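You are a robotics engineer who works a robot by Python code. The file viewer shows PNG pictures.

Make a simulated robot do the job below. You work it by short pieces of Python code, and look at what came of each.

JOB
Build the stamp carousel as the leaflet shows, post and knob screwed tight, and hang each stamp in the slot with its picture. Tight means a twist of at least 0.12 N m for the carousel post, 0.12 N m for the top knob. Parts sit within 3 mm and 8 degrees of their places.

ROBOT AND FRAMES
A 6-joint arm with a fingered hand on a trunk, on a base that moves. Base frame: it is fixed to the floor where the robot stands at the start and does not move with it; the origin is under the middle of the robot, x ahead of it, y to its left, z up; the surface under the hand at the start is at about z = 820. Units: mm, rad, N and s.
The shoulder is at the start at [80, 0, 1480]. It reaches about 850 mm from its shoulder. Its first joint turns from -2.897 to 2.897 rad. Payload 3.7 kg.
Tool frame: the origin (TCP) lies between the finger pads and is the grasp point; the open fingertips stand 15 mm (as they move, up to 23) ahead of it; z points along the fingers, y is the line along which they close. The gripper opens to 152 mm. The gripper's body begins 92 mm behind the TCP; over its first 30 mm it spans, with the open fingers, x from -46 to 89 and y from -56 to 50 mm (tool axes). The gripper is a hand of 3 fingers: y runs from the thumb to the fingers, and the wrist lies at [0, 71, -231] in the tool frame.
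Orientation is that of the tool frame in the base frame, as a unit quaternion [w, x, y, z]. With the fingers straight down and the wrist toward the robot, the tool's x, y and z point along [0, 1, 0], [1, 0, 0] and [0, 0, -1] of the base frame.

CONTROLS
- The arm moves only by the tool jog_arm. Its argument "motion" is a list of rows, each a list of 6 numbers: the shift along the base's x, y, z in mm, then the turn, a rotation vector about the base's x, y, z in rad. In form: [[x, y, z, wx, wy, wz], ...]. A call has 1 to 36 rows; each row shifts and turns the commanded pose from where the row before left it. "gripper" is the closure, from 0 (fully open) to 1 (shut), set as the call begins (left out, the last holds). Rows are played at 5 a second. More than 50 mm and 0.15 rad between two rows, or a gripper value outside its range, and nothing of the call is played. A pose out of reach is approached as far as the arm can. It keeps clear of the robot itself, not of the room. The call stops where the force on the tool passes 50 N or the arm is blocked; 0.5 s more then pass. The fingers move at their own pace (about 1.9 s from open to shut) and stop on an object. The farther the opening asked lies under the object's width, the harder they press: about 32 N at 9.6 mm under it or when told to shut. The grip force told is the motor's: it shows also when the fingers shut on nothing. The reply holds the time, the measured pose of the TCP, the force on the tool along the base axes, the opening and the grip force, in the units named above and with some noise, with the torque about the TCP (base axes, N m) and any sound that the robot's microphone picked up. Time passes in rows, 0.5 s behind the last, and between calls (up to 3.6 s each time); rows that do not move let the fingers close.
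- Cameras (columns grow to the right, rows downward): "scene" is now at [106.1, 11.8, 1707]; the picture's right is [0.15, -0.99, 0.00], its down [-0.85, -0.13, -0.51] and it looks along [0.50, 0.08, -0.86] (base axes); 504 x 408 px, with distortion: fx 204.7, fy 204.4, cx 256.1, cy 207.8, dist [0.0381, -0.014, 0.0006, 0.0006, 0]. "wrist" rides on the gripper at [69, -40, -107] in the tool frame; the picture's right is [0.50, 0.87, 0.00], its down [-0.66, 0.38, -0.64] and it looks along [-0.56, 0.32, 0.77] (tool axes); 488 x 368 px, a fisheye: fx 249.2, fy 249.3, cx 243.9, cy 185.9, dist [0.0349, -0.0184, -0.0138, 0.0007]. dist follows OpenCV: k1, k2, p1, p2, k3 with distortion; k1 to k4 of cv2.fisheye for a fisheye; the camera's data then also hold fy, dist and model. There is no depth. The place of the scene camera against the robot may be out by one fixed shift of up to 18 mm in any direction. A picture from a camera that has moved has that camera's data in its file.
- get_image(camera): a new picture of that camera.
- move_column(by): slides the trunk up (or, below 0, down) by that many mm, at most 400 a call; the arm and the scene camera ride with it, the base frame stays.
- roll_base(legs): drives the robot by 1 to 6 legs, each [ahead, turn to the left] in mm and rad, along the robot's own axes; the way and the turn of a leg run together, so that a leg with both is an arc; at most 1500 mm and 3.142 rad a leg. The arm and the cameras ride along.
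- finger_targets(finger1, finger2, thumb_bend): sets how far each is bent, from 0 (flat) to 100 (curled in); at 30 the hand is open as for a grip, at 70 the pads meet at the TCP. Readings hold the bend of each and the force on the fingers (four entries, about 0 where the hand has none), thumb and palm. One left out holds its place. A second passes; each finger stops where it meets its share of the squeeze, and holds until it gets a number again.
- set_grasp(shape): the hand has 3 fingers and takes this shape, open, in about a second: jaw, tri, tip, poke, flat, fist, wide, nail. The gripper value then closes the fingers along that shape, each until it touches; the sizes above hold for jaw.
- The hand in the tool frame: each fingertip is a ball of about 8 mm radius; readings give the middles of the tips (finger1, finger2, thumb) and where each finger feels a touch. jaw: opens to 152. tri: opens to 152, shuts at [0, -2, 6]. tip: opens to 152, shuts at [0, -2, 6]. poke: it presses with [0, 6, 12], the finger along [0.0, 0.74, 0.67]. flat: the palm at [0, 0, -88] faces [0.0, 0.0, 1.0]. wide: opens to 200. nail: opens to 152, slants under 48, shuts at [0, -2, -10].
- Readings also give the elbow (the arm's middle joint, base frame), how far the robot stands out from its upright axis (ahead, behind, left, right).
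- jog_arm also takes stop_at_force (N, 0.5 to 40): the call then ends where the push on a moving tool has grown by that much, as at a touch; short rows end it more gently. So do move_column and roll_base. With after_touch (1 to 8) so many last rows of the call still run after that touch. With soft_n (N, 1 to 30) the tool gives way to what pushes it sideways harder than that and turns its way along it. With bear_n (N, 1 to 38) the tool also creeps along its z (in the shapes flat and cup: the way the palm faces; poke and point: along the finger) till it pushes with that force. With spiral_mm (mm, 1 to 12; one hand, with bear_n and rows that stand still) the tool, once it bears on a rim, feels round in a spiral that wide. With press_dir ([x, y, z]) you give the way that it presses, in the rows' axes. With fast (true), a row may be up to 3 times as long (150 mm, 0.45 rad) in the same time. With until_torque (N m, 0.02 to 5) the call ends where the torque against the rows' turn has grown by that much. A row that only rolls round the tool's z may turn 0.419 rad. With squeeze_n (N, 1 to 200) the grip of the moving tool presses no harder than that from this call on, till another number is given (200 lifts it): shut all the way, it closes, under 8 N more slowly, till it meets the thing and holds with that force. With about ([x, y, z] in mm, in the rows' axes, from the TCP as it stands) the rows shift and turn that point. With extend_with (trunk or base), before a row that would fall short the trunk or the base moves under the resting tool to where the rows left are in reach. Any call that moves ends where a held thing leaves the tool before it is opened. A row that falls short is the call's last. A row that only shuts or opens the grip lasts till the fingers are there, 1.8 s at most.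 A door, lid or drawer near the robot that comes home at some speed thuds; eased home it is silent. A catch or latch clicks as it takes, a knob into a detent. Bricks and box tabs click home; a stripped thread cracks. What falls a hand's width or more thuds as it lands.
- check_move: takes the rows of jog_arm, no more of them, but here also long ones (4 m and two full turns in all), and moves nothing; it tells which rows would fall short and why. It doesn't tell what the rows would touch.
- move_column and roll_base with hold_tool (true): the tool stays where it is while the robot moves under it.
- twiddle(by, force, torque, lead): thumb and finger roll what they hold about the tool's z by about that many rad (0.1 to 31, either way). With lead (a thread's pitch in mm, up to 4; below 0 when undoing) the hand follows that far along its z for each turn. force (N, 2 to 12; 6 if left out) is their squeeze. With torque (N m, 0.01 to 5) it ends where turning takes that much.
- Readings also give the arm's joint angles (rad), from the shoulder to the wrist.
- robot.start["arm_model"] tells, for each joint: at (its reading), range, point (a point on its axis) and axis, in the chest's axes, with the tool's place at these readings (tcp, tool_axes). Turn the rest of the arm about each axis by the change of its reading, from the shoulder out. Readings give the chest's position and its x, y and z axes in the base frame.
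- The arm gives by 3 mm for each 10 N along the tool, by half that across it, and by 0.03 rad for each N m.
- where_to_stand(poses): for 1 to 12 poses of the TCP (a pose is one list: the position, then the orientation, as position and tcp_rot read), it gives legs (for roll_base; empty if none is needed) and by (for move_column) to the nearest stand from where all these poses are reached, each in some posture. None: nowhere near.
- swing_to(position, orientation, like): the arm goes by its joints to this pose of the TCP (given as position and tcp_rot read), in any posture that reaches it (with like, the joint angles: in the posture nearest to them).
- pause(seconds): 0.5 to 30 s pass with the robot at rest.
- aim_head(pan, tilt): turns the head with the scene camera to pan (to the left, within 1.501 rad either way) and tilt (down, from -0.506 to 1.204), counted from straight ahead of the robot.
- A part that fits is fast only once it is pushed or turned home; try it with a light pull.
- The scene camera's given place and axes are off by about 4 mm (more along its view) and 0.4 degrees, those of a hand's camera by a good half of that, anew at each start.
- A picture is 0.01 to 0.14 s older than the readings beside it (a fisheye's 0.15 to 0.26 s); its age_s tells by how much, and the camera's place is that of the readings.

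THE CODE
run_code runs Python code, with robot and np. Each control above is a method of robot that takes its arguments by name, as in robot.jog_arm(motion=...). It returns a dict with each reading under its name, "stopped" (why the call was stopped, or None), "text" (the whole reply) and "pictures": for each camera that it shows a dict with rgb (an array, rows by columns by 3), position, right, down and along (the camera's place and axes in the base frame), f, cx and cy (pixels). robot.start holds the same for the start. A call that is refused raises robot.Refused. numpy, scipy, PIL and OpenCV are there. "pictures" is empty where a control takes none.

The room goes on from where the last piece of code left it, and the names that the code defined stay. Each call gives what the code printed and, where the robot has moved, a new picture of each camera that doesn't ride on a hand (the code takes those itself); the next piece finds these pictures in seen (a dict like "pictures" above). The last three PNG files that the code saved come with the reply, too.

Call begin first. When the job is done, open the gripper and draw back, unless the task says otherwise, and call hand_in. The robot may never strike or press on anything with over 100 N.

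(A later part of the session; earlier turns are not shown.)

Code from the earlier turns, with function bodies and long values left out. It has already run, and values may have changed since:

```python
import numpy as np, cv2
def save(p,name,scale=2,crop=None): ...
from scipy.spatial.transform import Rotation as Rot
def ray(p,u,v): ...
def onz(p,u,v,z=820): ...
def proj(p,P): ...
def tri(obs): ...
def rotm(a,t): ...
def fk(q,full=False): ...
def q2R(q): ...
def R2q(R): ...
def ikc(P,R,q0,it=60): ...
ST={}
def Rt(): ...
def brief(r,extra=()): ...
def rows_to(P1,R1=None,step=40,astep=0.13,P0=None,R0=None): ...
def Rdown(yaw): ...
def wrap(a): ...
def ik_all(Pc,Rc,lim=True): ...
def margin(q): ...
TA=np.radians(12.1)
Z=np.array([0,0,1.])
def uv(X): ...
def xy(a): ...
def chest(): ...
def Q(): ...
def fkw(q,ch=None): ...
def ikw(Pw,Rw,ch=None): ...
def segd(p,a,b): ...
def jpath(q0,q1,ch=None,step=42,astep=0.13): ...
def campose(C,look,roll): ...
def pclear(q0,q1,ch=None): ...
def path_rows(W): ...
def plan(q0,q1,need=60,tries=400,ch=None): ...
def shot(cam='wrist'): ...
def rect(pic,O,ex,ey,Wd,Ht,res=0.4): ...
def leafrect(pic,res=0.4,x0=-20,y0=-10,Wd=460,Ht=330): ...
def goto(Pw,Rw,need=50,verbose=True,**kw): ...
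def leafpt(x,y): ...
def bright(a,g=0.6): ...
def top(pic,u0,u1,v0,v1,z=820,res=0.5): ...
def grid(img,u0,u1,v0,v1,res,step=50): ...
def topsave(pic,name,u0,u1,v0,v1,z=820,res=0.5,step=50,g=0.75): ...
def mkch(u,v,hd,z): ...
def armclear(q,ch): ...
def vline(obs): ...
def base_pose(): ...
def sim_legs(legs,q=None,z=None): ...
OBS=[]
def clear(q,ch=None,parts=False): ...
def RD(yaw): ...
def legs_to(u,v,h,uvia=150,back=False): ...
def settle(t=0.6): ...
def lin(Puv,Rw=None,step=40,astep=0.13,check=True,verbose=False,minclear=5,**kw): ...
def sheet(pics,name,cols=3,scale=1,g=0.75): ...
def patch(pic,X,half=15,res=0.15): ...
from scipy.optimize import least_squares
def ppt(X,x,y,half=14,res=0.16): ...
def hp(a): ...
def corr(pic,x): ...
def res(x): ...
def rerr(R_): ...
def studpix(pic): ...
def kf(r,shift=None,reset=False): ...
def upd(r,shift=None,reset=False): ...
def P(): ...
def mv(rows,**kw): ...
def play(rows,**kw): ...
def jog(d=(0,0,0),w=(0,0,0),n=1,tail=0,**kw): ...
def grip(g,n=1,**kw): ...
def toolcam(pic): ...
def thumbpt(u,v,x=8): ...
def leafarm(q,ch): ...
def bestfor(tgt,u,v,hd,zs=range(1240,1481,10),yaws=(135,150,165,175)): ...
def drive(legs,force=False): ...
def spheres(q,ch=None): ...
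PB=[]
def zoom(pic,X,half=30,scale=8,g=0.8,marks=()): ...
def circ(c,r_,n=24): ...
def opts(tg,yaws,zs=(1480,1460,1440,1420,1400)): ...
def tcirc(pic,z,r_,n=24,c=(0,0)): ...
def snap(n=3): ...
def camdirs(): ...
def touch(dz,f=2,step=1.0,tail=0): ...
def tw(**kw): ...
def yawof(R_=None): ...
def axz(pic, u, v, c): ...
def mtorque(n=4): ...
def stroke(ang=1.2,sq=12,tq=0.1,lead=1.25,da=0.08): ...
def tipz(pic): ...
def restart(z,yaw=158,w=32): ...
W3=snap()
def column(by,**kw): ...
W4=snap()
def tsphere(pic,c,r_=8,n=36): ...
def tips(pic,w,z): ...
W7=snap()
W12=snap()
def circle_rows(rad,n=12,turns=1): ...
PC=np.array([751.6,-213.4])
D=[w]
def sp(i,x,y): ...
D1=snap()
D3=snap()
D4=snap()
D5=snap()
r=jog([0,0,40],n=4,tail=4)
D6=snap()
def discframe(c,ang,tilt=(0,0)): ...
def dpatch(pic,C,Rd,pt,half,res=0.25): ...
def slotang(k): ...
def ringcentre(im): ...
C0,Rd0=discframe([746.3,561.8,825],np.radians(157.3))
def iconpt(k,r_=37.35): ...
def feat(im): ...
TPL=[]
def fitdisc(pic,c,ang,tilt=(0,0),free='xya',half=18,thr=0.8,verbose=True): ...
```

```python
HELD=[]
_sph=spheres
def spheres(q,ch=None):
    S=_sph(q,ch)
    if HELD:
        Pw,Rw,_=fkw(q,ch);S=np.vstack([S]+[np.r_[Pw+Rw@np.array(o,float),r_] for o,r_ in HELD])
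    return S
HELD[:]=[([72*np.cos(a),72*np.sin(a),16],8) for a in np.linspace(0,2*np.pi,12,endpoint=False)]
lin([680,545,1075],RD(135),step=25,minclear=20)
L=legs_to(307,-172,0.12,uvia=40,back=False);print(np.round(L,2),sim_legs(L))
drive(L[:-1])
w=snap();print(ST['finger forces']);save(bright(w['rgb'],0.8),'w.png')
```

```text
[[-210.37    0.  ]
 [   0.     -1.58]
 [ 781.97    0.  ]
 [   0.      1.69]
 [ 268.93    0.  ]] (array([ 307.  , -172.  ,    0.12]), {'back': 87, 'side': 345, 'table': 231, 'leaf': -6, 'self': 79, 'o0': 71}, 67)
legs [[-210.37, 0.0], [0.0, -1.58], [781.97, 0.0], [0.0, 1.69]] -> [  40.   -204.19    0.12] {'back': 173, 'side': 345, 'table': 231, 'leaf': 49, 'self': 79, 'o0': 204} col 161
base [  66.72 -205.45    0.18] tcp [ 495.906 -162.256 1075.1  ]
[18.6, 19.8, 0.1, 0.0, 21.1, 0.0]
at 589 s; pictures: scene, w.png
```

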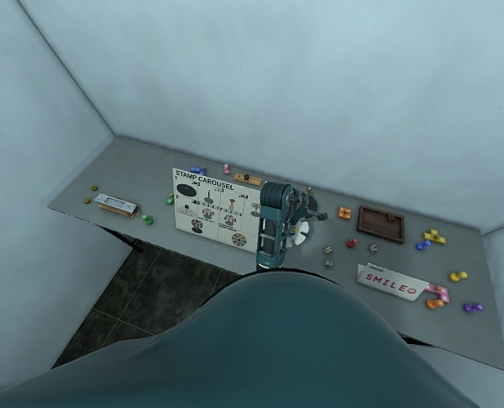

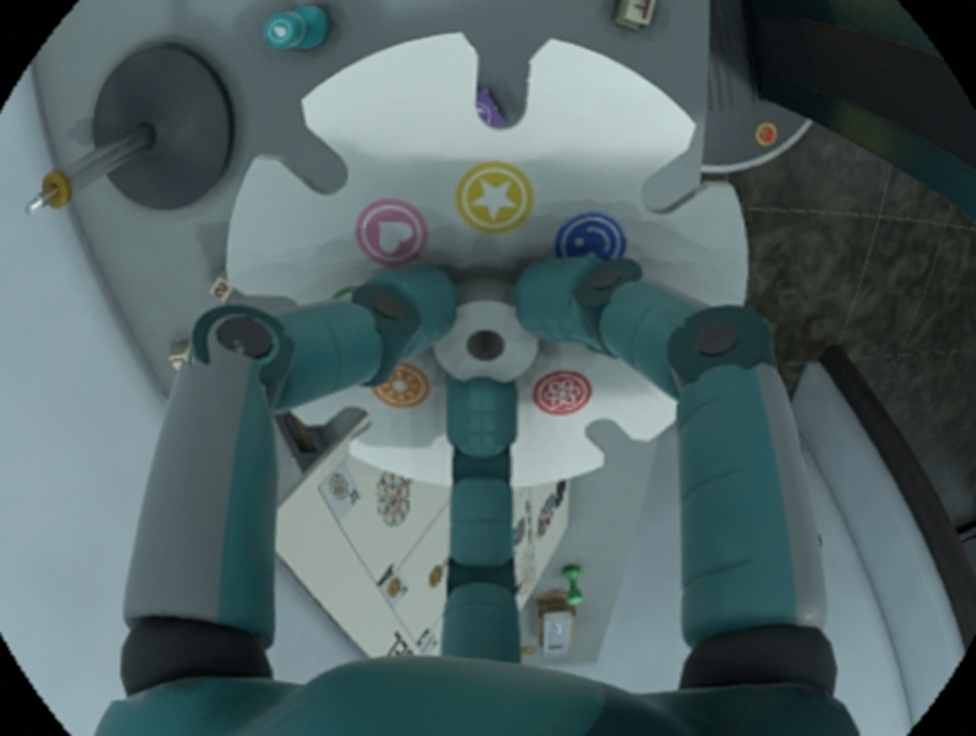

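```python
lin([480,-370,1075],RD(125),step=25,minclear=20)
u,v,h=base_pose();drive([(0,0.13-h),((305-u)/np.cos(0.13),0)])
E=[snap()]
for tg,yaw in (([720,-330,1040],140),([660,-290,1015],150),([690,-320,1010],110)):
    lin(tg,RD(yaw),step=25,minclear=8);settle();E.append(snap())
sheet(E,'a.png',2,1.6)
```

```text
legs [[0.0, -0.05], [240.39, 0.0]] -> [ 305.   -174.17    0.13] {'back': 116, 'side': 575, 'table': 233, 'leaf': 103, 'self': 86, 'o0': 97} col 68
base [ 306.3  -175.1     0.13] tcp [ 710.438 -358.485 1077.3  ]
Traceback (most recent call last):
  File "code81", line 6, in <module>
    lin(tg,RD(yaw),step=25,minclear=8);settle();E.append(snap())
    ~~~^^^^^^^^^^^^^^^^^^^^^^^^^^^^^^^
  File "code23", line 12, in lin
    if not S: raise RuntimeError('no IK at %s'%uv(pp))
              ^^^^^^^^^^^^^^^^^^^^^^^^^^^^^^^^^^^^^^^^
RuntimeError: no IK at [ 674.869 -299.719 1021.39 ]
at 598 s; pictures: scene
```

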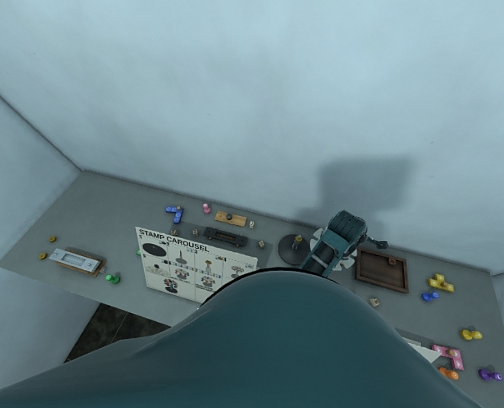

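```python
def toolray(px):
    t=toolcam(E[-1]);return t['position'],ray(t,*px)
o,d=toolray((252,42));zt=1015-979;pt=o+d*(zt-o[2])/d[2];print(pt)
E2=[]
for yaw in (135,100):
    tg=np.r_[PC,979]-uv(RD(yaw)@pt);print(tg)
    if yaw==135: lin([tg[0],-260,1035],RD(yaw),step=25,minclear=8)
    lin(tg,RD(yaw),step=20,minclear=8);settle();E2.append(snap())
sheet([zoom(a,xy([*PC,979]),35,10,marks=[circ([*PC,979],3.3),circ([*PC,953],13)]) for a in E2],'a.png',2,g=0.9)
```

```text
[ 55.795 -25.288  36.   ]
[ 773.172 -156.066 1015.   ]
[ 802.156 -178.808 1015.   ]
at 604 s; pictures: scene, a.png
```

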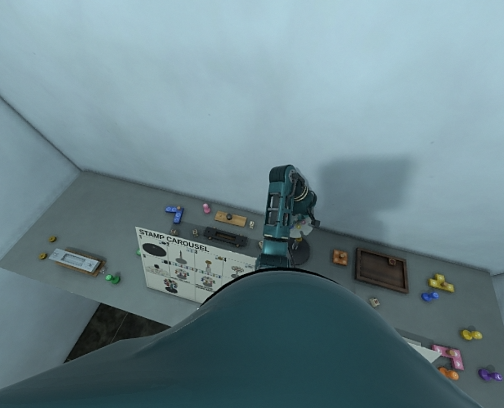

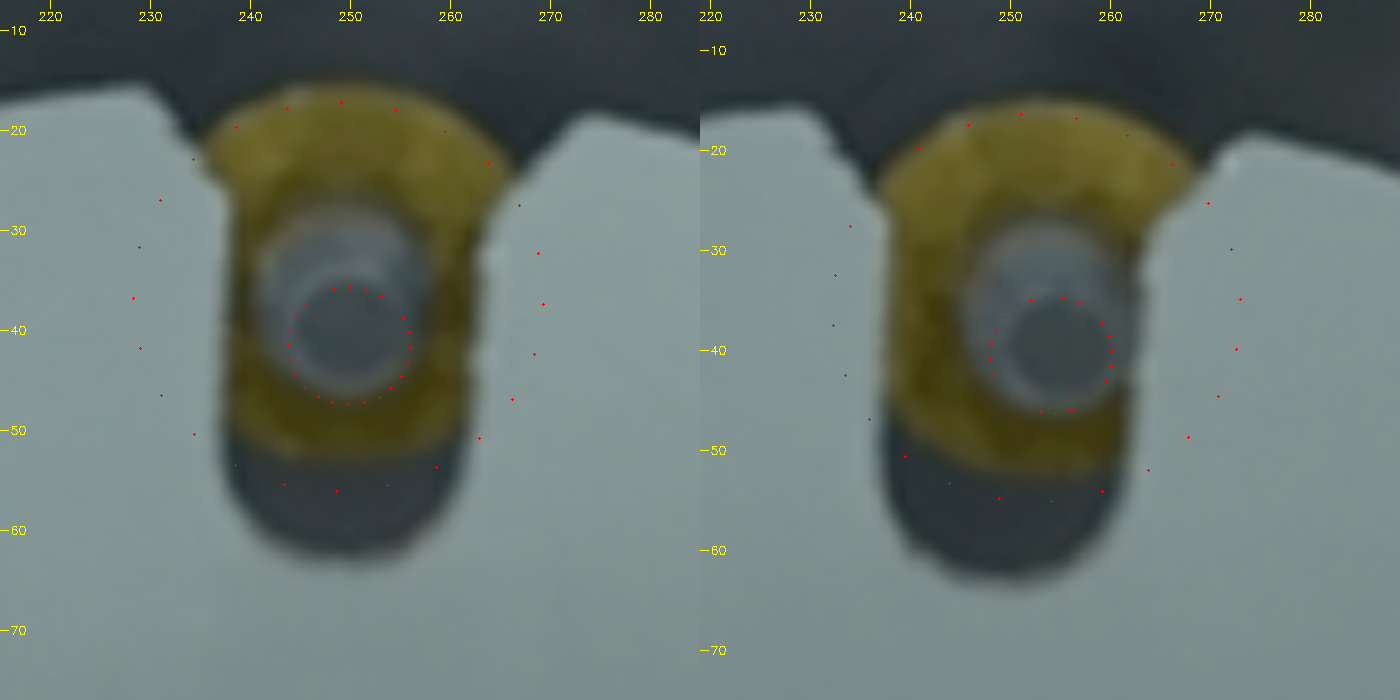

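```python
a=uv(onz(E2[0],249.7,40.2,979));b=uv(onz(E2[1],255,39.7,979));print(a,b)
PT2=(a+b)[:2]/2
offs=[]
for pic,yaw in zip(E2,(135,100)):
    p_=uv(pic['P']);x=fitdisc(pic,[p_[0]-1,p_[1]+2,p_[2]-13.6],np.radians(162+yaw-135),free='xyza',half=24);offs.append(pic['R'].T@xy(x[:3]-p_))
    fitdisc(pic,x[:3],x[3],free='all')
print(offs);off=np.mean(offs,0)
tg=np.r_[PT2,0]-uv(RD(135)@off);print(tg)
lin([tg[0],tg[1],1012],RD(135),step=15,astep=0.1,minclear=0);settle()
lin([tg[0],tg[1],1003],RD(135),step=5,check=False,stop_at_force=2.5);settle();print(uv(P()),rerr(RD(135)))
r=touch(-34,2.5,step=0.8);brief(r,['finger forces']);r=settle(1);print(uv(P()),uv(r['mean force']),r['torque'])
w=snap();save(bright(w['rgb'],0.8),'w.png',4,(170,100,320,240))
```

```text
[ 751.51  -214.189  979.   ] [ 750.946 -213.336  979.   ]
disc [ 771.47 -153.33 1001.27] ang 162.1 tilt [0. 0.] icons [1, 5, 6] rms 0.25
disc [ 771.45 -153.34 1001.18] ang 162.3 tilt [0.005 0.017] icons [1, 5, 6] rms 0.00
disc [ 804.26 -176.99 1001.98] ang 127.0 tilt [0. 0.] icons [1, 5, 6] rms 0.29
disc [ 804.41 -176.83 1001.75] ang 127.2 tilt [ 0.009 -0.006] icons [1, 5, 6] rms 0.00
[array([-1.064,  1.93 , 12.916]), array([-1.057,  1.961, 13.078])]
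[ 751.854 -215.888   12.997]
[ 751.938 -215.91  1003.206] [ 0.001 -0.004 -0.002]
t 617.4 pos [780.9, -53.4, 971.3] F [0.2, 0.5, 0.3] T [0.0, 0.03, 0.0] w 22.5 gf 22.1 q [0.133, 0.072, 0.0, 1.874, -0.478, -1.424, -2.414] STOP stopped in row 7: the force on the tool changed by as much as was asked; the commanded pose now lies on the row's line, as far along as the tool got ('finger forces', [19.7, 20.7, 0.0, 0.1, 21.3, 0.0])
[ 752.357 -215.905  971.3  ] [0.25  0.212 0.5  ] [-0.02, 0.01, 0.05]
at 618 s; pictures: scene, w.png
```

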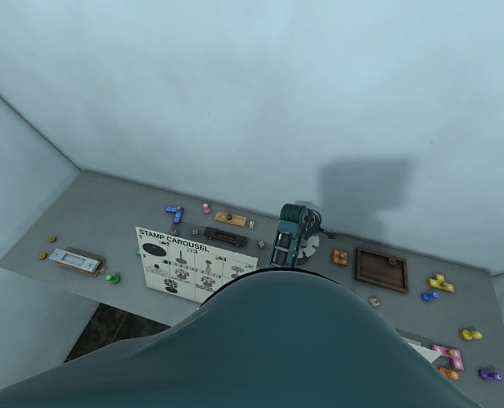

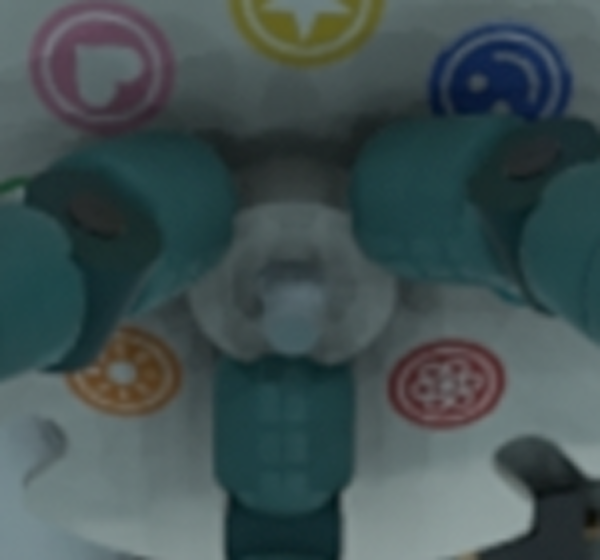

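```python
grip(1-44/152,3);HELD[:]=[]
lin([*PC,1010],RD(135),step=10,check=False,stop_at_force=3);settle();G0=snap()
lin([*PC,1030],RD(100),step=10,check=False);settle();G1=snap()
for pic in (G0,G1): xd=fitdisc(pic,[*PC,958],np.radians(162),free='all',half=24)
sheet([G0,G1],'a.png',2,1.6)
sheet([zoom(a,xy([*PC,972]),35,10,marks=[circ([*PC,979],3.3),circ([*PC,970],14.3)]) for a in (G0,G1)],'b.png',2,g=0.9)
```

```text
disc [ 752.35 -213.52  957.43] ang 162.1 tilt [0.003 0.014] icons [1, 2, 5, 6, 7] rms 0.14
disc [ 752.68 -213.76  956.74] ang 162.2 tilt [-0.002 -0.013] icons [0, 2, 5, 6, 7] rms 0.07
at 625 s; pictures: scene, a.png, b.png
```

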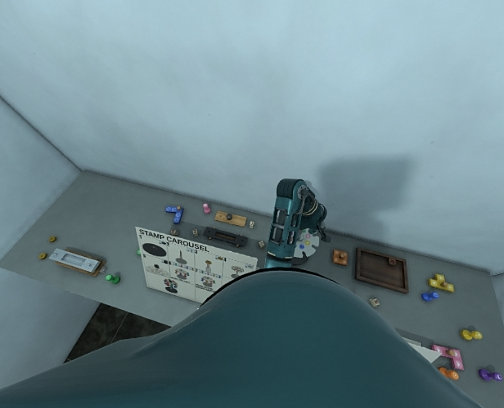

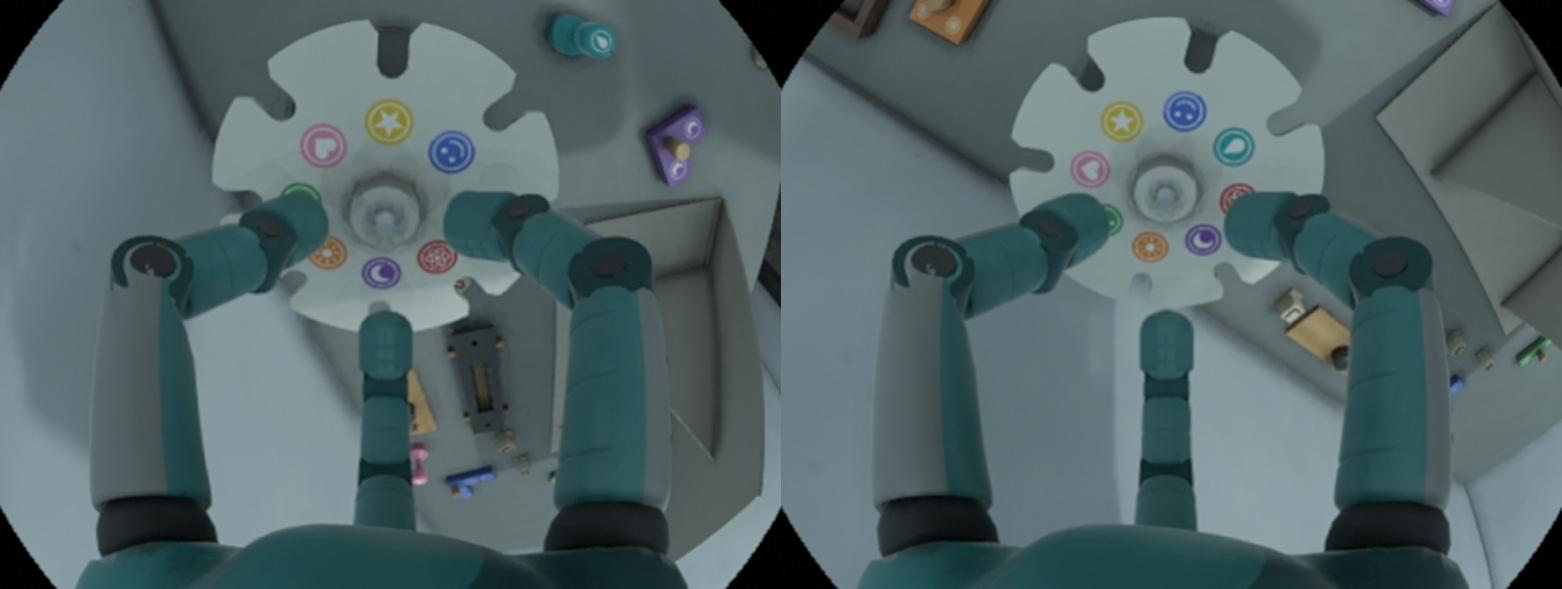

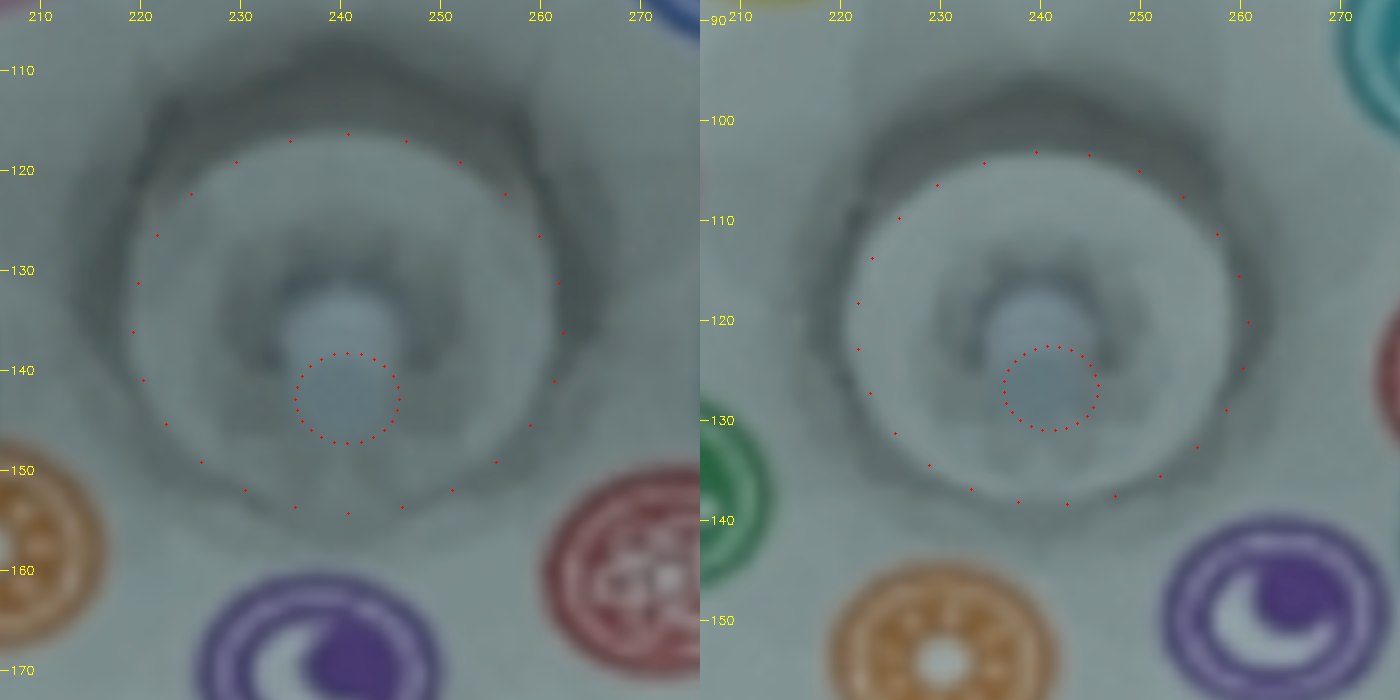

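```python
PC=np.array([752.0,-213.6]);OBS[:]=[(*PC,14,1000),(*PC,79,958)]
kc=np.array([818.3,116.5])
def knobmarks(kc): return [circ([*kc,827.7],13),circ([*kc,843],13),circ([*kc,849],7)]
sheet([zoom(a,xy([*kc,838]),35,7,g=0.6,marks=knobmarks(kc)) for a in (W3,W4,W7,W12,PB[2],PB[3])],'a.png',3,g=1)
opts([*kc,845],(135,142,150),zs=(1450,1440,1430,1420,1410))
```

```text
[np.float64(818.3), np.float64(116.5), 845] 135 1410: m0.29 q4 0.32 q7 -1.4 leaf 60 back 28
[np.float64(818.3), np.float64(116.5), 845] 142 1420: m0.37 q4 0.40 q7 -1.5 leaf 53 back 23 | 1410: m0.52 q4 0.56 q7 -1.5 leaf 34 back 23
[np.float64(818.3), np.float64(116.5), 845] 150 1430: m0.43 q4 0.47 q7 -1.6 leaf 48 back 18 | 1420: m0.56 q4 0.60 q7 -1.6 leaf 31 back 18 | 1410: m0.66 q4 0.69 q7 -1.7 leaf 19 back 18
at 625 s; pictures: a.png
```

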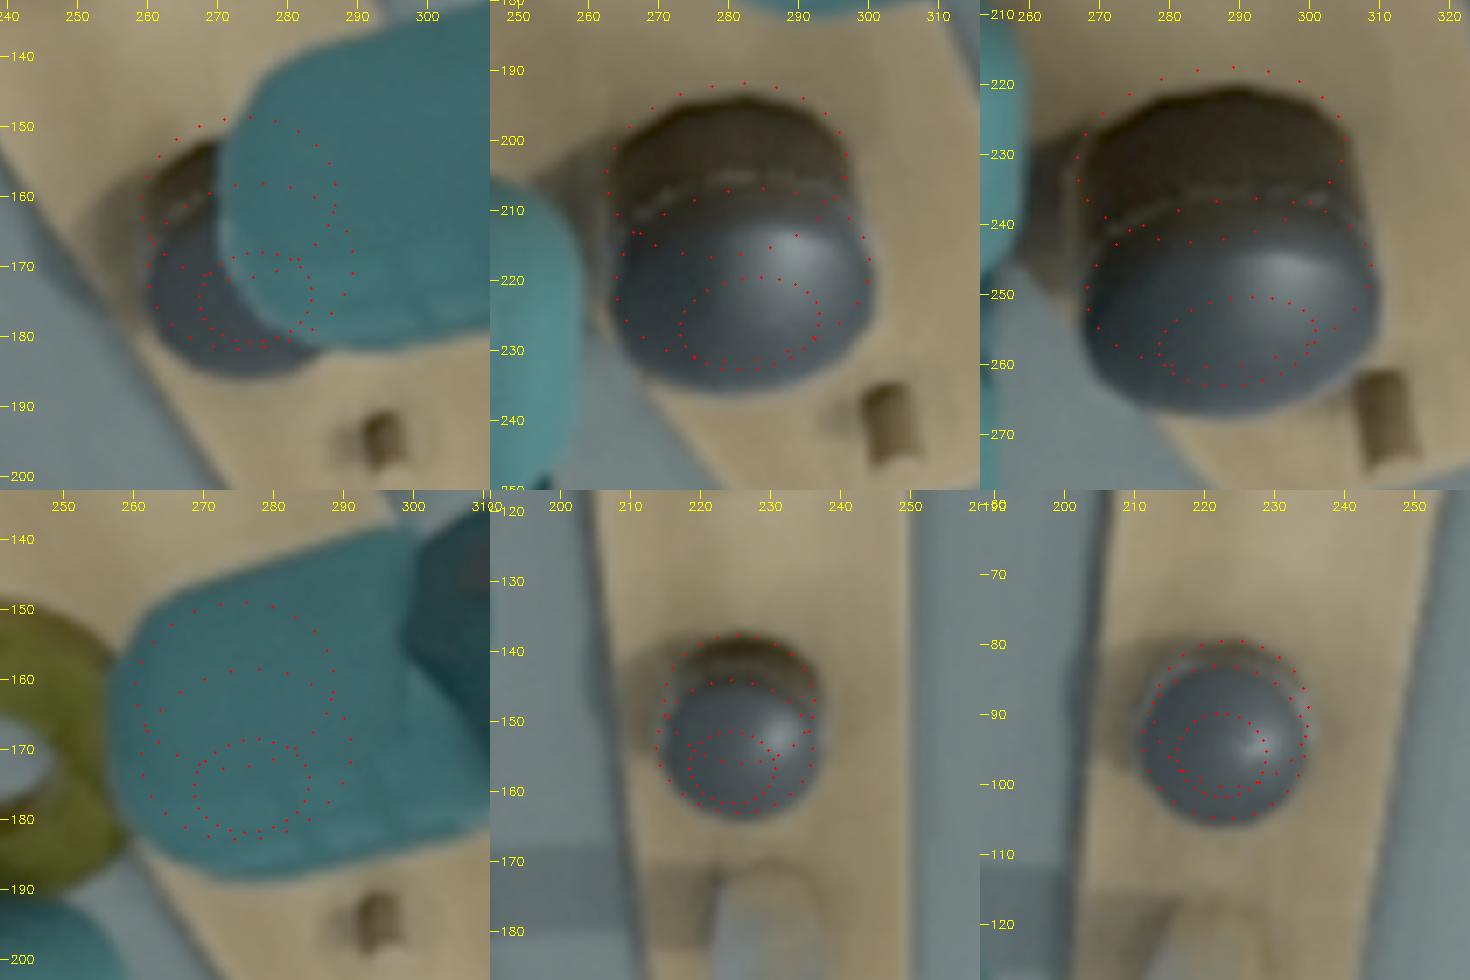

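```python
grip(1-40/152)
lin([765,-190,1035],RD(135),minclear=8)
lin([795,-20,1030],RD(150),minclear=10)
lin([812,100,960],RD(150),minclear=10)
lin([818.5,118,900],RD(150),minclear=10,step=20);settle();K0=snap();print(Q(),clear(Q(),parts=True))
column(-28,stop_at_force=4);K1=snap()
kc=np.array([818.5,118])
sheet([zoom(a,xy([*kc,838]),35,10,g=0.6,marks=knobmarks(kc)) for a in (K0,K1)],'a.png',2,g=1)
```

```text
[-0.578  0.696  0.     0.597 -0.728 -1.141 -1.648] {'back': 20.9, 'side': 833.9, 'table': 64.8, 'leaf': 79.8, 'self': 239.8, 'o0': 220.4, 'o1': 161.8}
trunk 1448.2 tcp [816.986 118.477 871.2  ] [-0.578  0.696  0.     0.595 -0.728 -1.141 -1.648] {'back': 21.5, 'side': 833.0, 'table': 37.0, 'leaf': 58.3, 'self': 239.7, 'o0': 219.1, 'o1': 155.4}
at 636 s; pictures: scene, a.png
```

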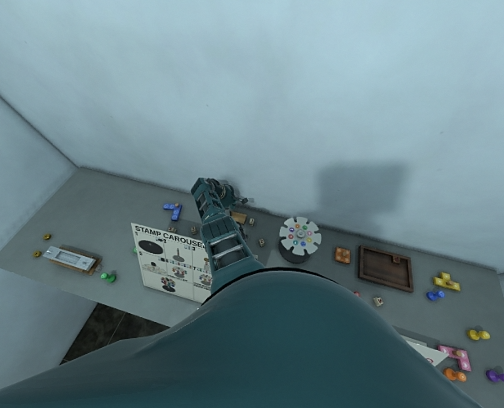

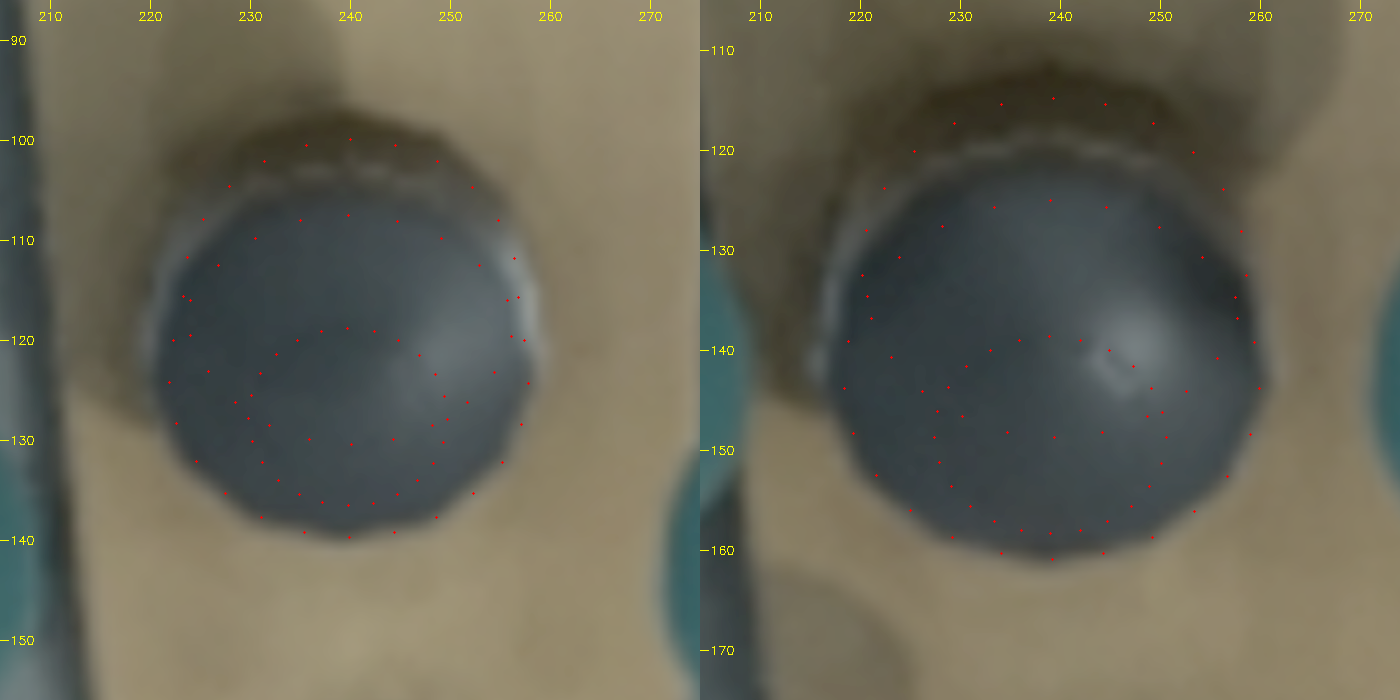

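```python
jog([1.8,-0.9,0])
column(-21,stop_at_force=3)
lin([819,117.6,844.5],RD(150),check=False,step=2,stop_at_force=3);settle();K2=snap();print(uv(P()),rerr(RD(150)),Q(),clear(Q(),parts=True))
dz=uv(P())[2]-827.7
sheet([zoom(K2,(241,170),55,7,g=0.6,marks=[tcirc(K2,dz,14.3),tcirc(K2,dz-12,14.3)]+tips(K2,ST['grip_width'],6))],'a.png',1,g=1)
```

```text
trunk 1428.7 tcp [819.905 116.828 850.7  ] [-0.574  0.709  0.     0.567 -0.733 -1.126 -1.637] {'back': 19.0, 'side': 833.2, 'table': 17.2, 'leaf': 42.8, 'self': 242.1, 'o0': 219.6, 'o1': 154.6}
[818.987 116.747 845.081] [ 0.002  0.001 -0.001] [-0.576  0.728  0.     0.501 -0.747 -1.093 -1.6  ] {'back': 20.8, 'side': 833.0, 'table': 10.7, 'leaf': 45.3, 'self': 243.7, 'o0': 219.2, 'o1': 154.2}
at 641 s; pictures: scene, a.png
```

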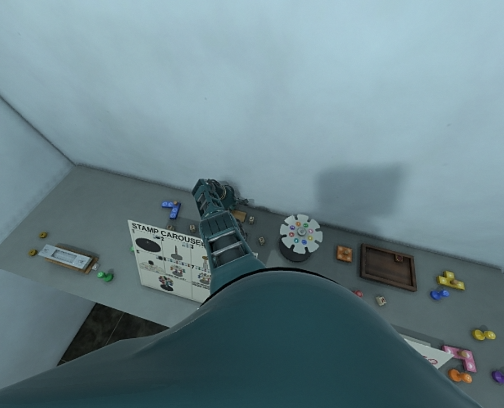

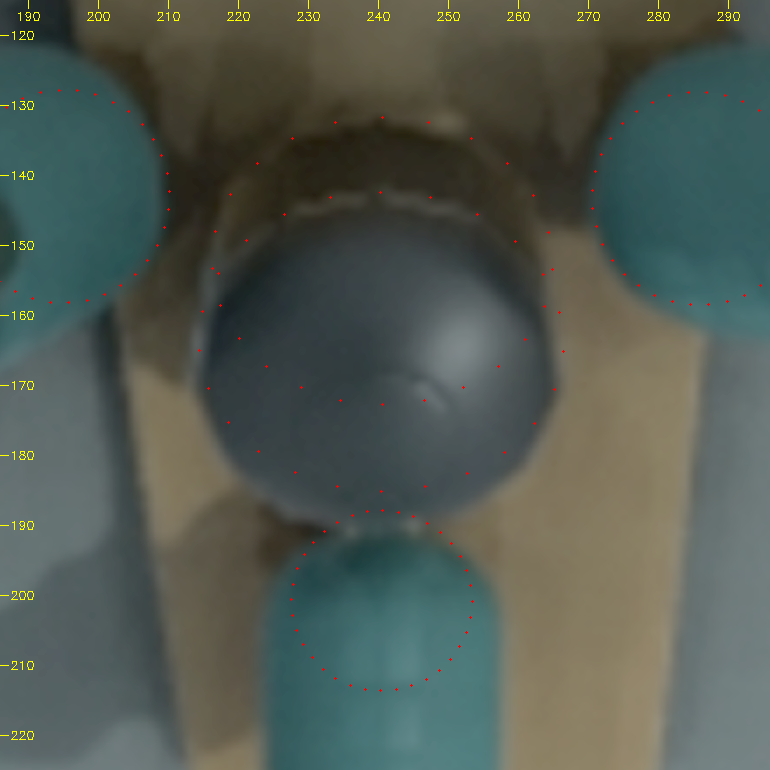

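```python
jog([0,0,-2],n=2,stop_at_force=3);print(uv(P()))
r=grip(1.0,3,squeeze_n=7);r=grip(1.0,3,squeeze_n=14);brief(r,['finger forces','touch','fingertips']);K3=snap();ZK=uv(P())[2];print(ZK)
r=jog([0,0,10],n=4,tail=4,stop_at_force=6);brief(r,['mean force','finger forces','touch','fingertips']);K4=snap()
r=column(48);K5=snap();brief(r,['mean force','finger forces','touch','fingertips'])
sheet([zoom(a,(241,165),60,4,g=0.6) for a in (K3,K4,K5)],'a.png',3,g=1)
```

```text
[818.867 116.829 843.375]
t 644.4 pos [774.1, 286.3, 843.0] F [0.4, -0.2, -0.1] T [-0.03, -0.05, -0.03] w 28.3 gf 13.9 q [-0.576, 0.735, 0.0, 0.483, -0.752, -1.086, -1.592]   ('finger forces', [12.2, 12.5, 0.1, 0.0, 6.7, 0.0]) ('touch', [[11.0, 8.0, 4.7], [-12.7, 8.8, 4.4], [-1.6, -12.1, 3.4]]) ('fingertips', [[16.8, 10.4, 4.7], [-18.5, 10.7, 5.3], [0.0, -17.2, 3.5]])
843.0702704623395
t 646.5 pos [775.2, 286.0, 853.3] F [0.1, 0.1, -0.2] T [-0.01, -0.01, -0.04] w 28.8 gf 13.9 q [-0.578, 0.691, 0.0, 0.611, -0.724, -1.15, -1.656]   ('mean force', [0.06, 0.01, 0.0]) ('finger forces', [12.8, 13.4, 0.1, 0.0, 6.9, 0.0]) ('touch', [[10.6, 7.9, 5.6], [-13.0, 9.4, 4.8], [-0.9, -12.5, 2.4]]) ('fingertips', [[16.0, 10.1, 4.7], [-17.4, 10.6, 4.9], [0.0, -17.2, 3.5]])
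trunk 1475.6 tcp [817.056 117.848 900.8  ] [-0.578  0.689  0.     0.62  -0.723 -1.154 -1.658] {'back': 24.3, 'side': 834.5, 'table': 67.1, 'leaf': 79.6, 'self': 238.9, 'o0': 221.0, 'o1': 162.9}
t 649.2 pos [774.2, 286.5, 900.8] F [0.1, -1.0, 0.3] T [0.03, -0.01, -0.02] w 28.8 gf 13.6 q [-0.578, 0.689, 0.0, 0.62, -0.723, -1.154, -1.658]   ('mean force', [0.1, 0.11, 0.06]) ('finger forces', [13.1, 13.4, 0.1, 0.0, 6.5, 0.0]) ('touch', [[10.5, 7.9, 5.0], [-13.1, 8.6, 5.0], [-0.4, -11.8, 3.1]]) ('fingertips', [[15.5, 8.9, 5.7], [-17.4, 10.6, 4.9], [0.0, -17.2, 3.5]])
at 649 s; pictures: scene, a.png
```

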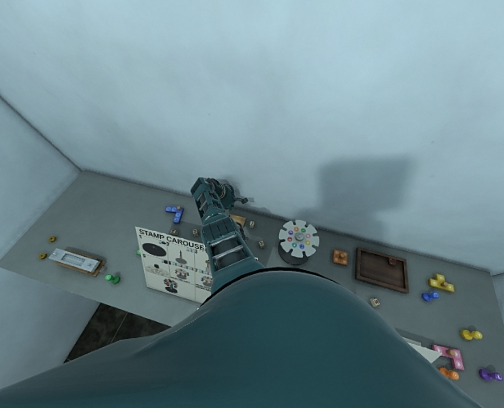

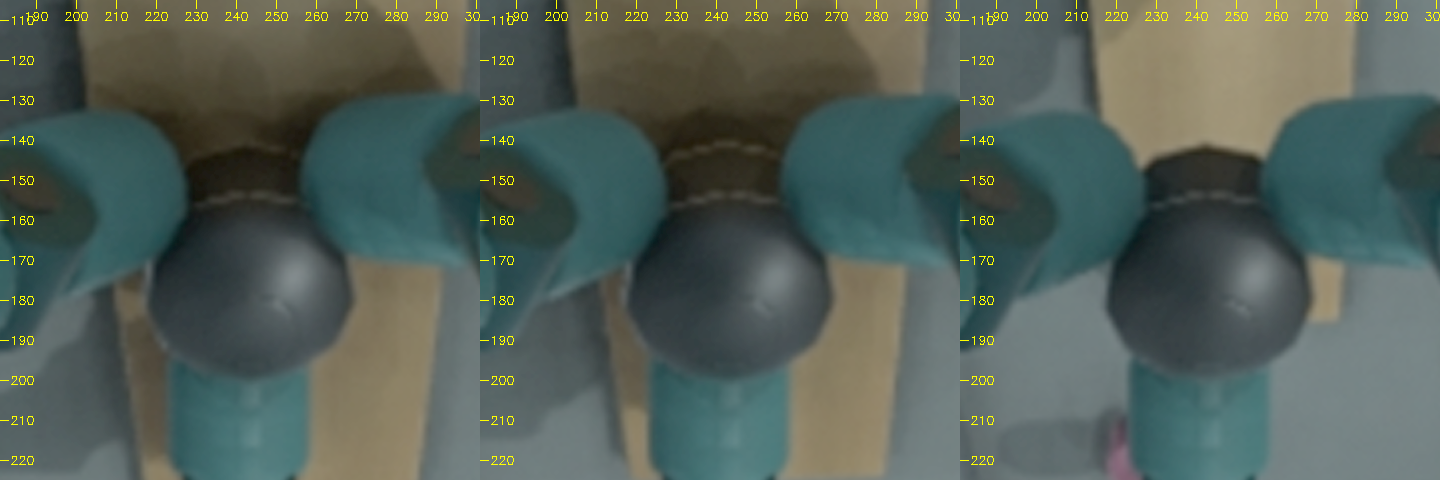

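```python
lin([812,100,1030],RD(150),minclear=10)
lin([790,-60,1040],RD(145),minclear=10)
lin([700,-380,1040],RD(120),minclear=10)
lin([690,-385,860],RD(120),minclear=10,step=30);settle();K6=snap();print(Q(),clear(Q(),parts=True))
save(bright(K6['rgb'],0.8),'w.png')
```

```text
[ 0.663  0.049  0.     1.487 -0.407 -0.944 -2.485] {'back': 165.3, 'side': 580.8, 'table': 26.6, 'leaf': 114.9, 'self': 53.8, 'o0': 98.2, 'o1': 33.2}
at 657 s; pictures: scene, w.png
```

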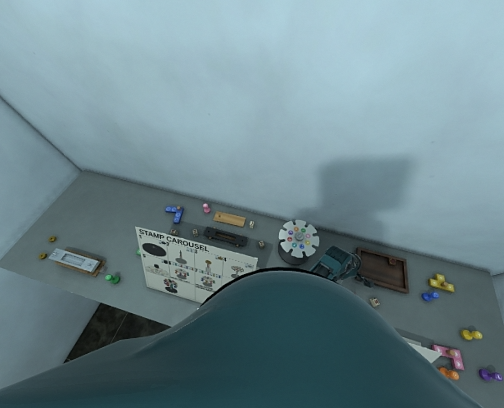

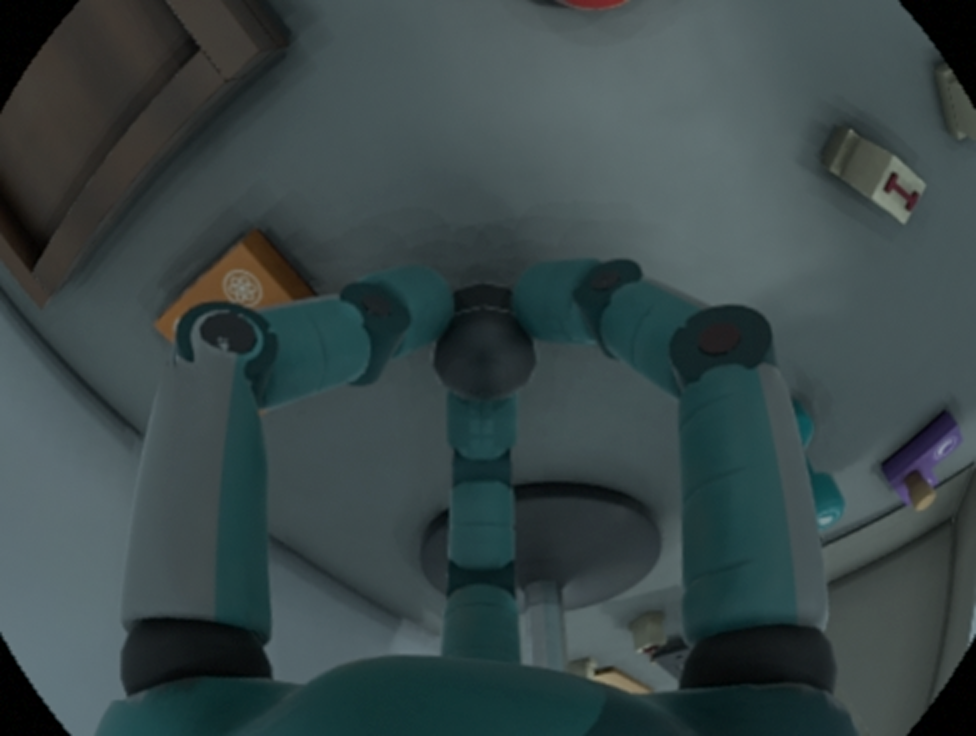

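```python
lin([690,-385,843],RD(120),check=False,step=6,stop_at_force=3)
r=touch(-14,2.5,step=0.7);brief(r,['finger forces','touch']);settle();print(uv(P()));K7=snap()
grip(1-37/152,3);K8=snap()
dz=uv(P())[2]-820
sheet([zoom(a,(241,170),45,8,g=0.6,marks=[tcirc(a,dz,14.3),tcirc(a,dz-12,14.3)]) for a in (K7,K8)],'a.png',2,g=1)
```

```text
t 661.3 pos [757.3, -233.0, 833.2] F [-0.1, -0.1, 0.7] T [-0.01, 0.02, -0.01] w 28.5 gf 14.1 q [0.663, 0.072, 0.0, 1.354, -0.442, -0.845, -2.428] STOP stopped in row 14: the force on the tool changed by as much as was asked; the commanded pose now lies on the row's line, as far along as the tool got ('finger forces', [12.7, 13.6, 0.0, 0.0, 5.9, 0.0]) ('touch', [[11.0, 7.8, 4.6], [-12.7, 9.0, 4.5], [-0.9, -11.9, 3.4]])
[ 691.634 -386.568  833.2  ]
at 663 s; pictures: scene, a.png
```

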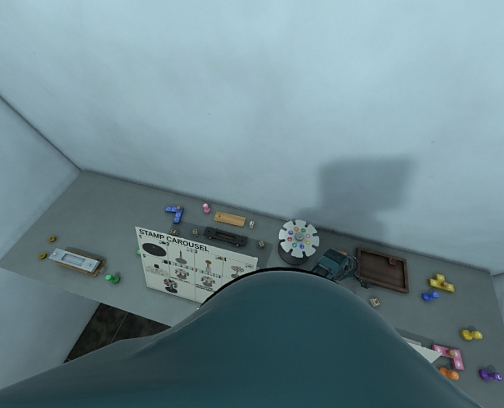

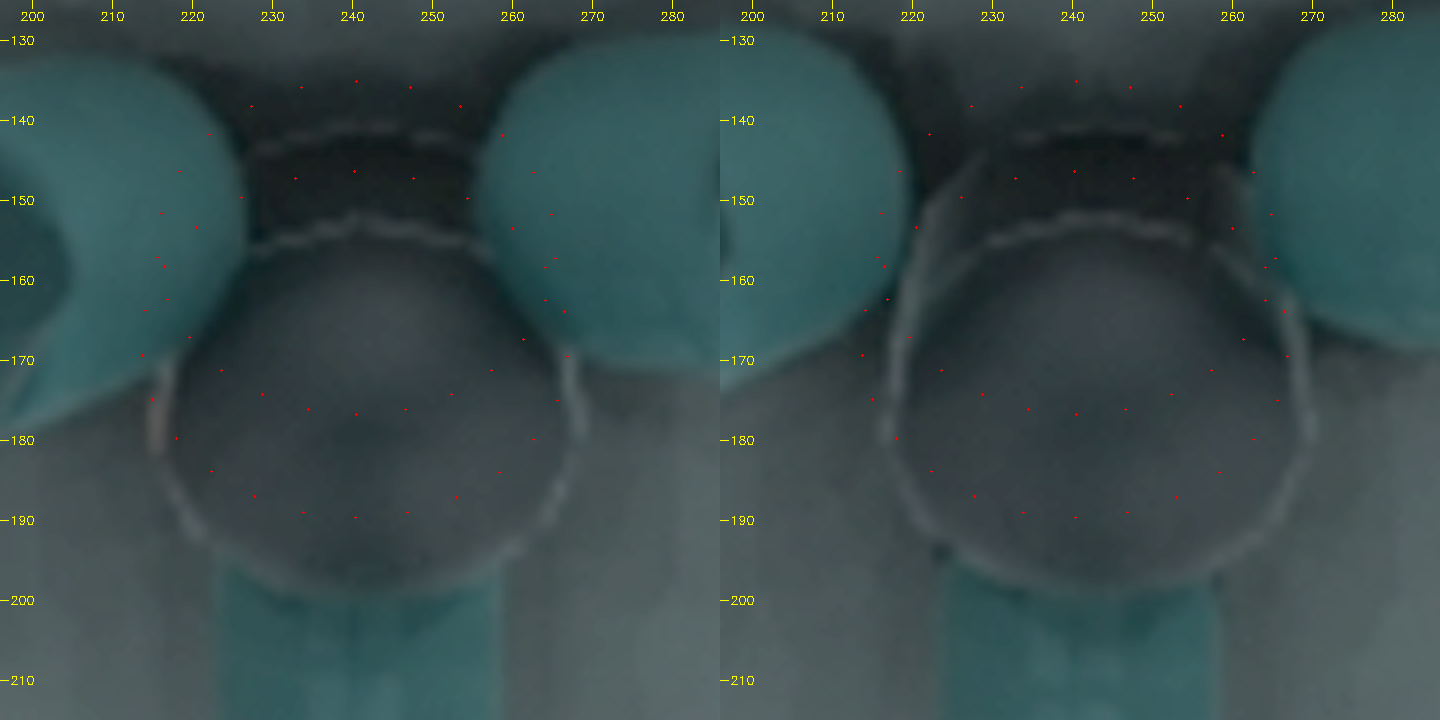

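```python
jog([0,0,2.5],n=2);settle();zk=uv(P())[2];K9=snap();print(zk)
r=grip(1.0,3,squeeze_n=6);r=grip(1.0,3,squeeze_n=12);brief(r,['finger forces','touch','fingertips']);K10=snap()
def circum(T):
    T=np.array(T)[:,:2];A=2*(T[1:]-T[0]);b=(T[1:]**2).sum(1)-(T[0]**2).sum();c=np.linalg.solve(A,b);return c,np.linalg.norm(T[0]-c)
print(circum(r['fingertips']))
lin([690,-385,870],RD(120),check=False,step=10)
lin([690,-385,1030],RD(120),minclear=10,step=30);settle();K11=snap();print(circum(ST['fingertips']))
lin([*PC,1030],RD(135),minclear=5,step=30);settle();K12=snap()
xd=fitdisc(K12,[*PC,957.3],np.radians(162),free='xyza')
dz=zk-820
sheet([zoom(a,(241,160),45,8,g=0.6,marks=[tcirc(a,dz,14,c=(-0.8,2.4)),circ([*PC,979],3.3)]) for a in (K9,K10,K11,K12)],'a.png',2,g=1)
```

```text
836.1884948937536
t 666.9 pos [757.2, -232.6, 837.0] F [1.0, 0.3, -0.5] T [0.01, -0.02, 0.01] w 25.3 gf 11.8 q [0.663, 0.072, 0.0, 1.365, -0.438, -0.852, -2.433]   ('finger forces', [10.4, 10.3, 0.1, 0.0, 8.8, 0.0]) ('touch', [[12.5, 8.7, 5.2], [-12.2, 7.7, 5.2], [-0.4, -11.9, 4.4]]) ('fingertips', [[18.1, 9.7, 5.6], [-17.4, 10.6, 6.0], [-0.3, -18.0, 5.0]])
(array([0.135, 1.672]), np.float64(19.677002403405954))
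(array([0.135, 1.672]), np.float64(19.677002403405954))
disc [ 752.25 -213.97  955.53] ang 162.2 tilt [0. 0.] icons [0, 4, 5, 6, 7] rms 0.12
at 673 s; pictures: scene, a.png
```

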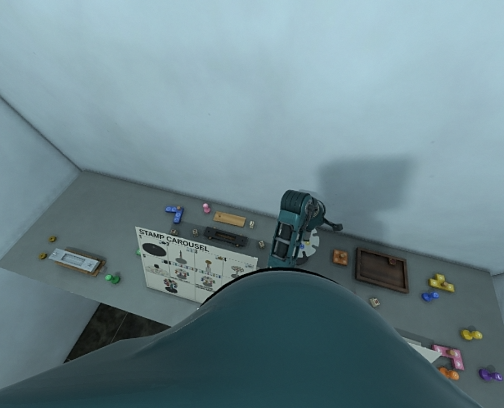

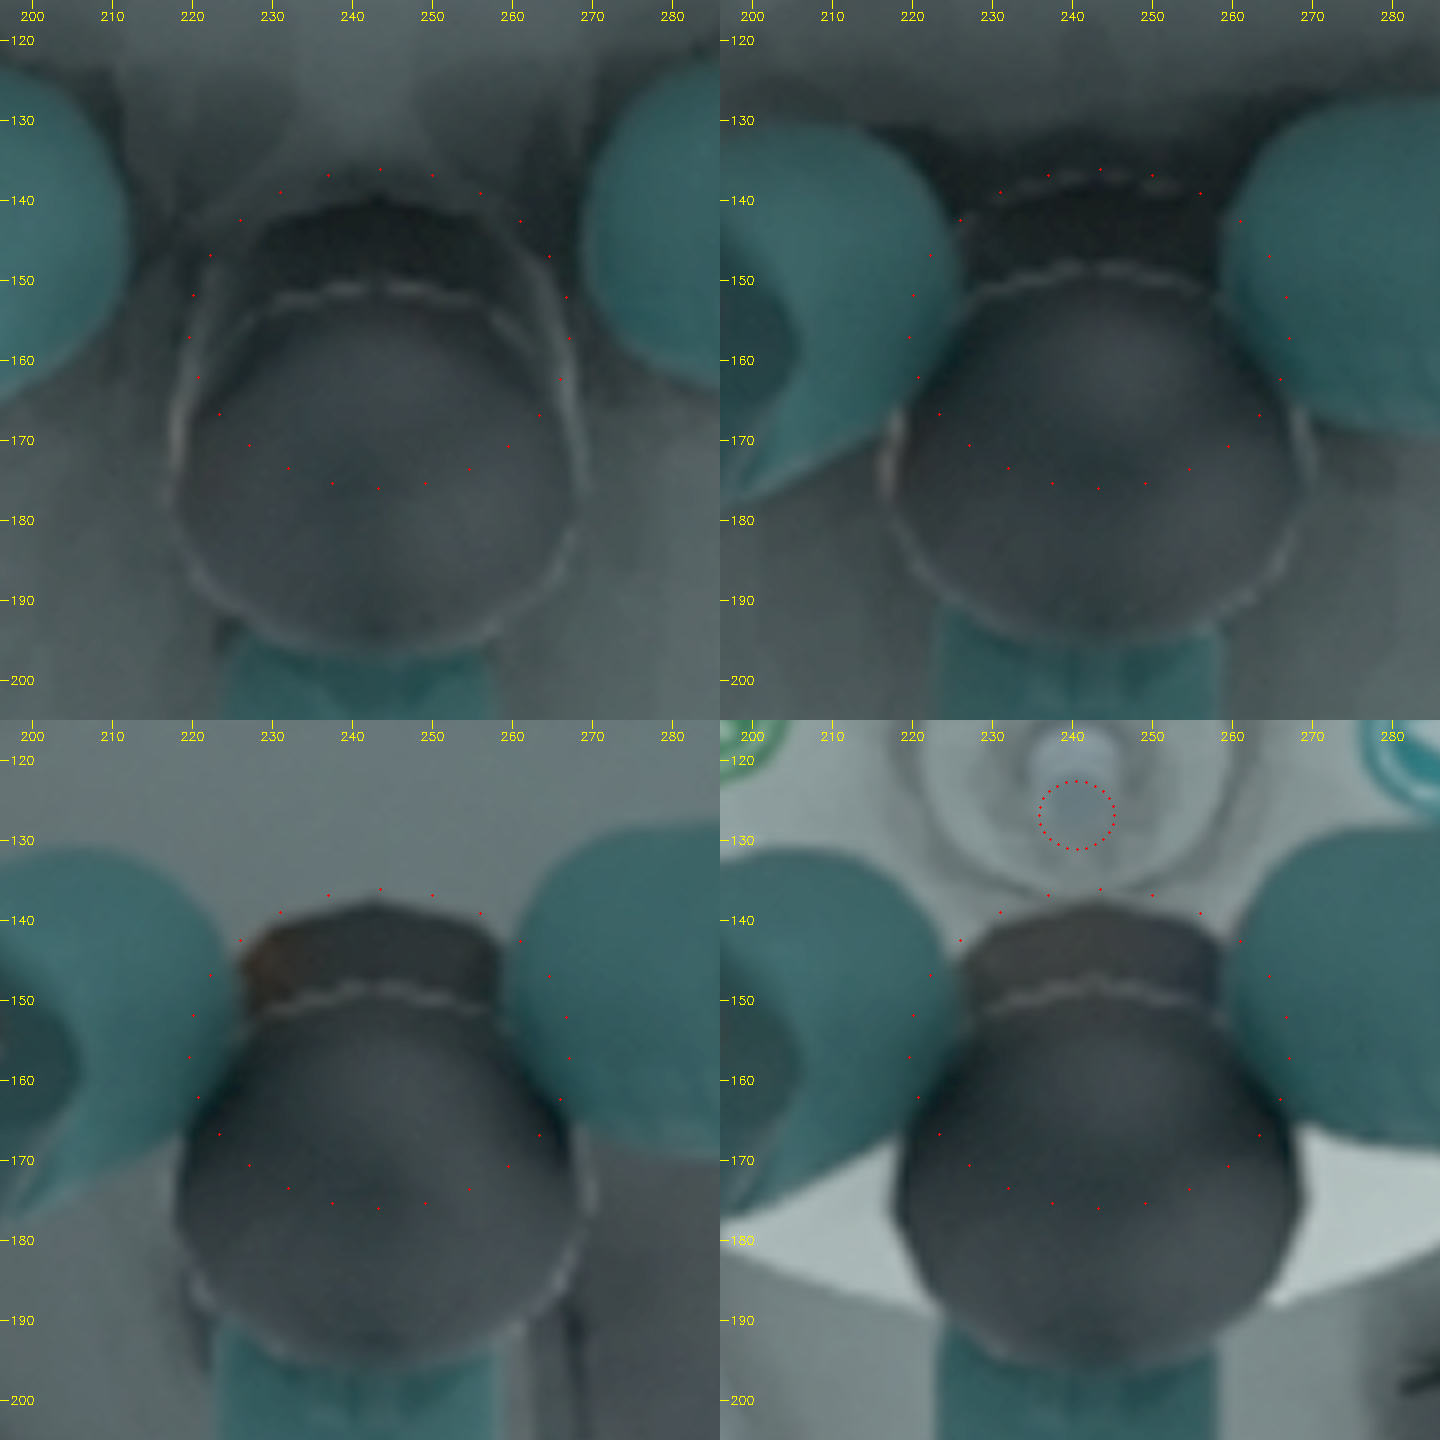

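```python
pt=uv(onz(K12,240.3,126.6,979));print(pt)
KO=np.array([-0.8,2.3,0])
tg=np.r_[(pt[:2]+PC)/2,0]-uv(RD(135)@KO);print(tg)
lin([tg[0],tg[1],1001],RD(135),step=8,check=False,stop_at_force=2.5);settle();print(uv(P()),rerr(RD(135)));K13=snap()
r=touch(-16,2.5,step=0.7);brief(r,['finger forces']);r=settle(1);print(uv(P()),uv(r['mean force']),r['torque'])
K14=snap()
sheet([zoom(a,(241,160),45,8,g=0.6) for a in (K13,K14)],'a.png',2,g=1)
```

```text
[ 752.114 -213.879  979.   ]
[ 753.118 -215.932    0.   ]
[ 753.94  -216.153 1001.5  ] [ 0.006 -0.005  0.002]
t 679.1 pos [783.1, -51.8, 992.5] F [0.2, -0.1, 0.2] T [0.02, -0.01, -0.03] w 25.2 gf 12.3 q [0.136, 0.096, 0.0, 1.936, -0.464, -1.499, -2.457] STOP stopped in row 17: the force on the tool changed by as much as was asked; the commanded pose now lies on the row's line, as far along as the tool got ('finger forces', [11.8, 11.5, 0.1, 0.0, 9.0, 0.0])
[ 754.844 -214.801  992.5  ] [-0.216 -0.148  0.27 ] [-0.01, 0.05, 0.01]
at 680 s; pictures: scene, a.png
```

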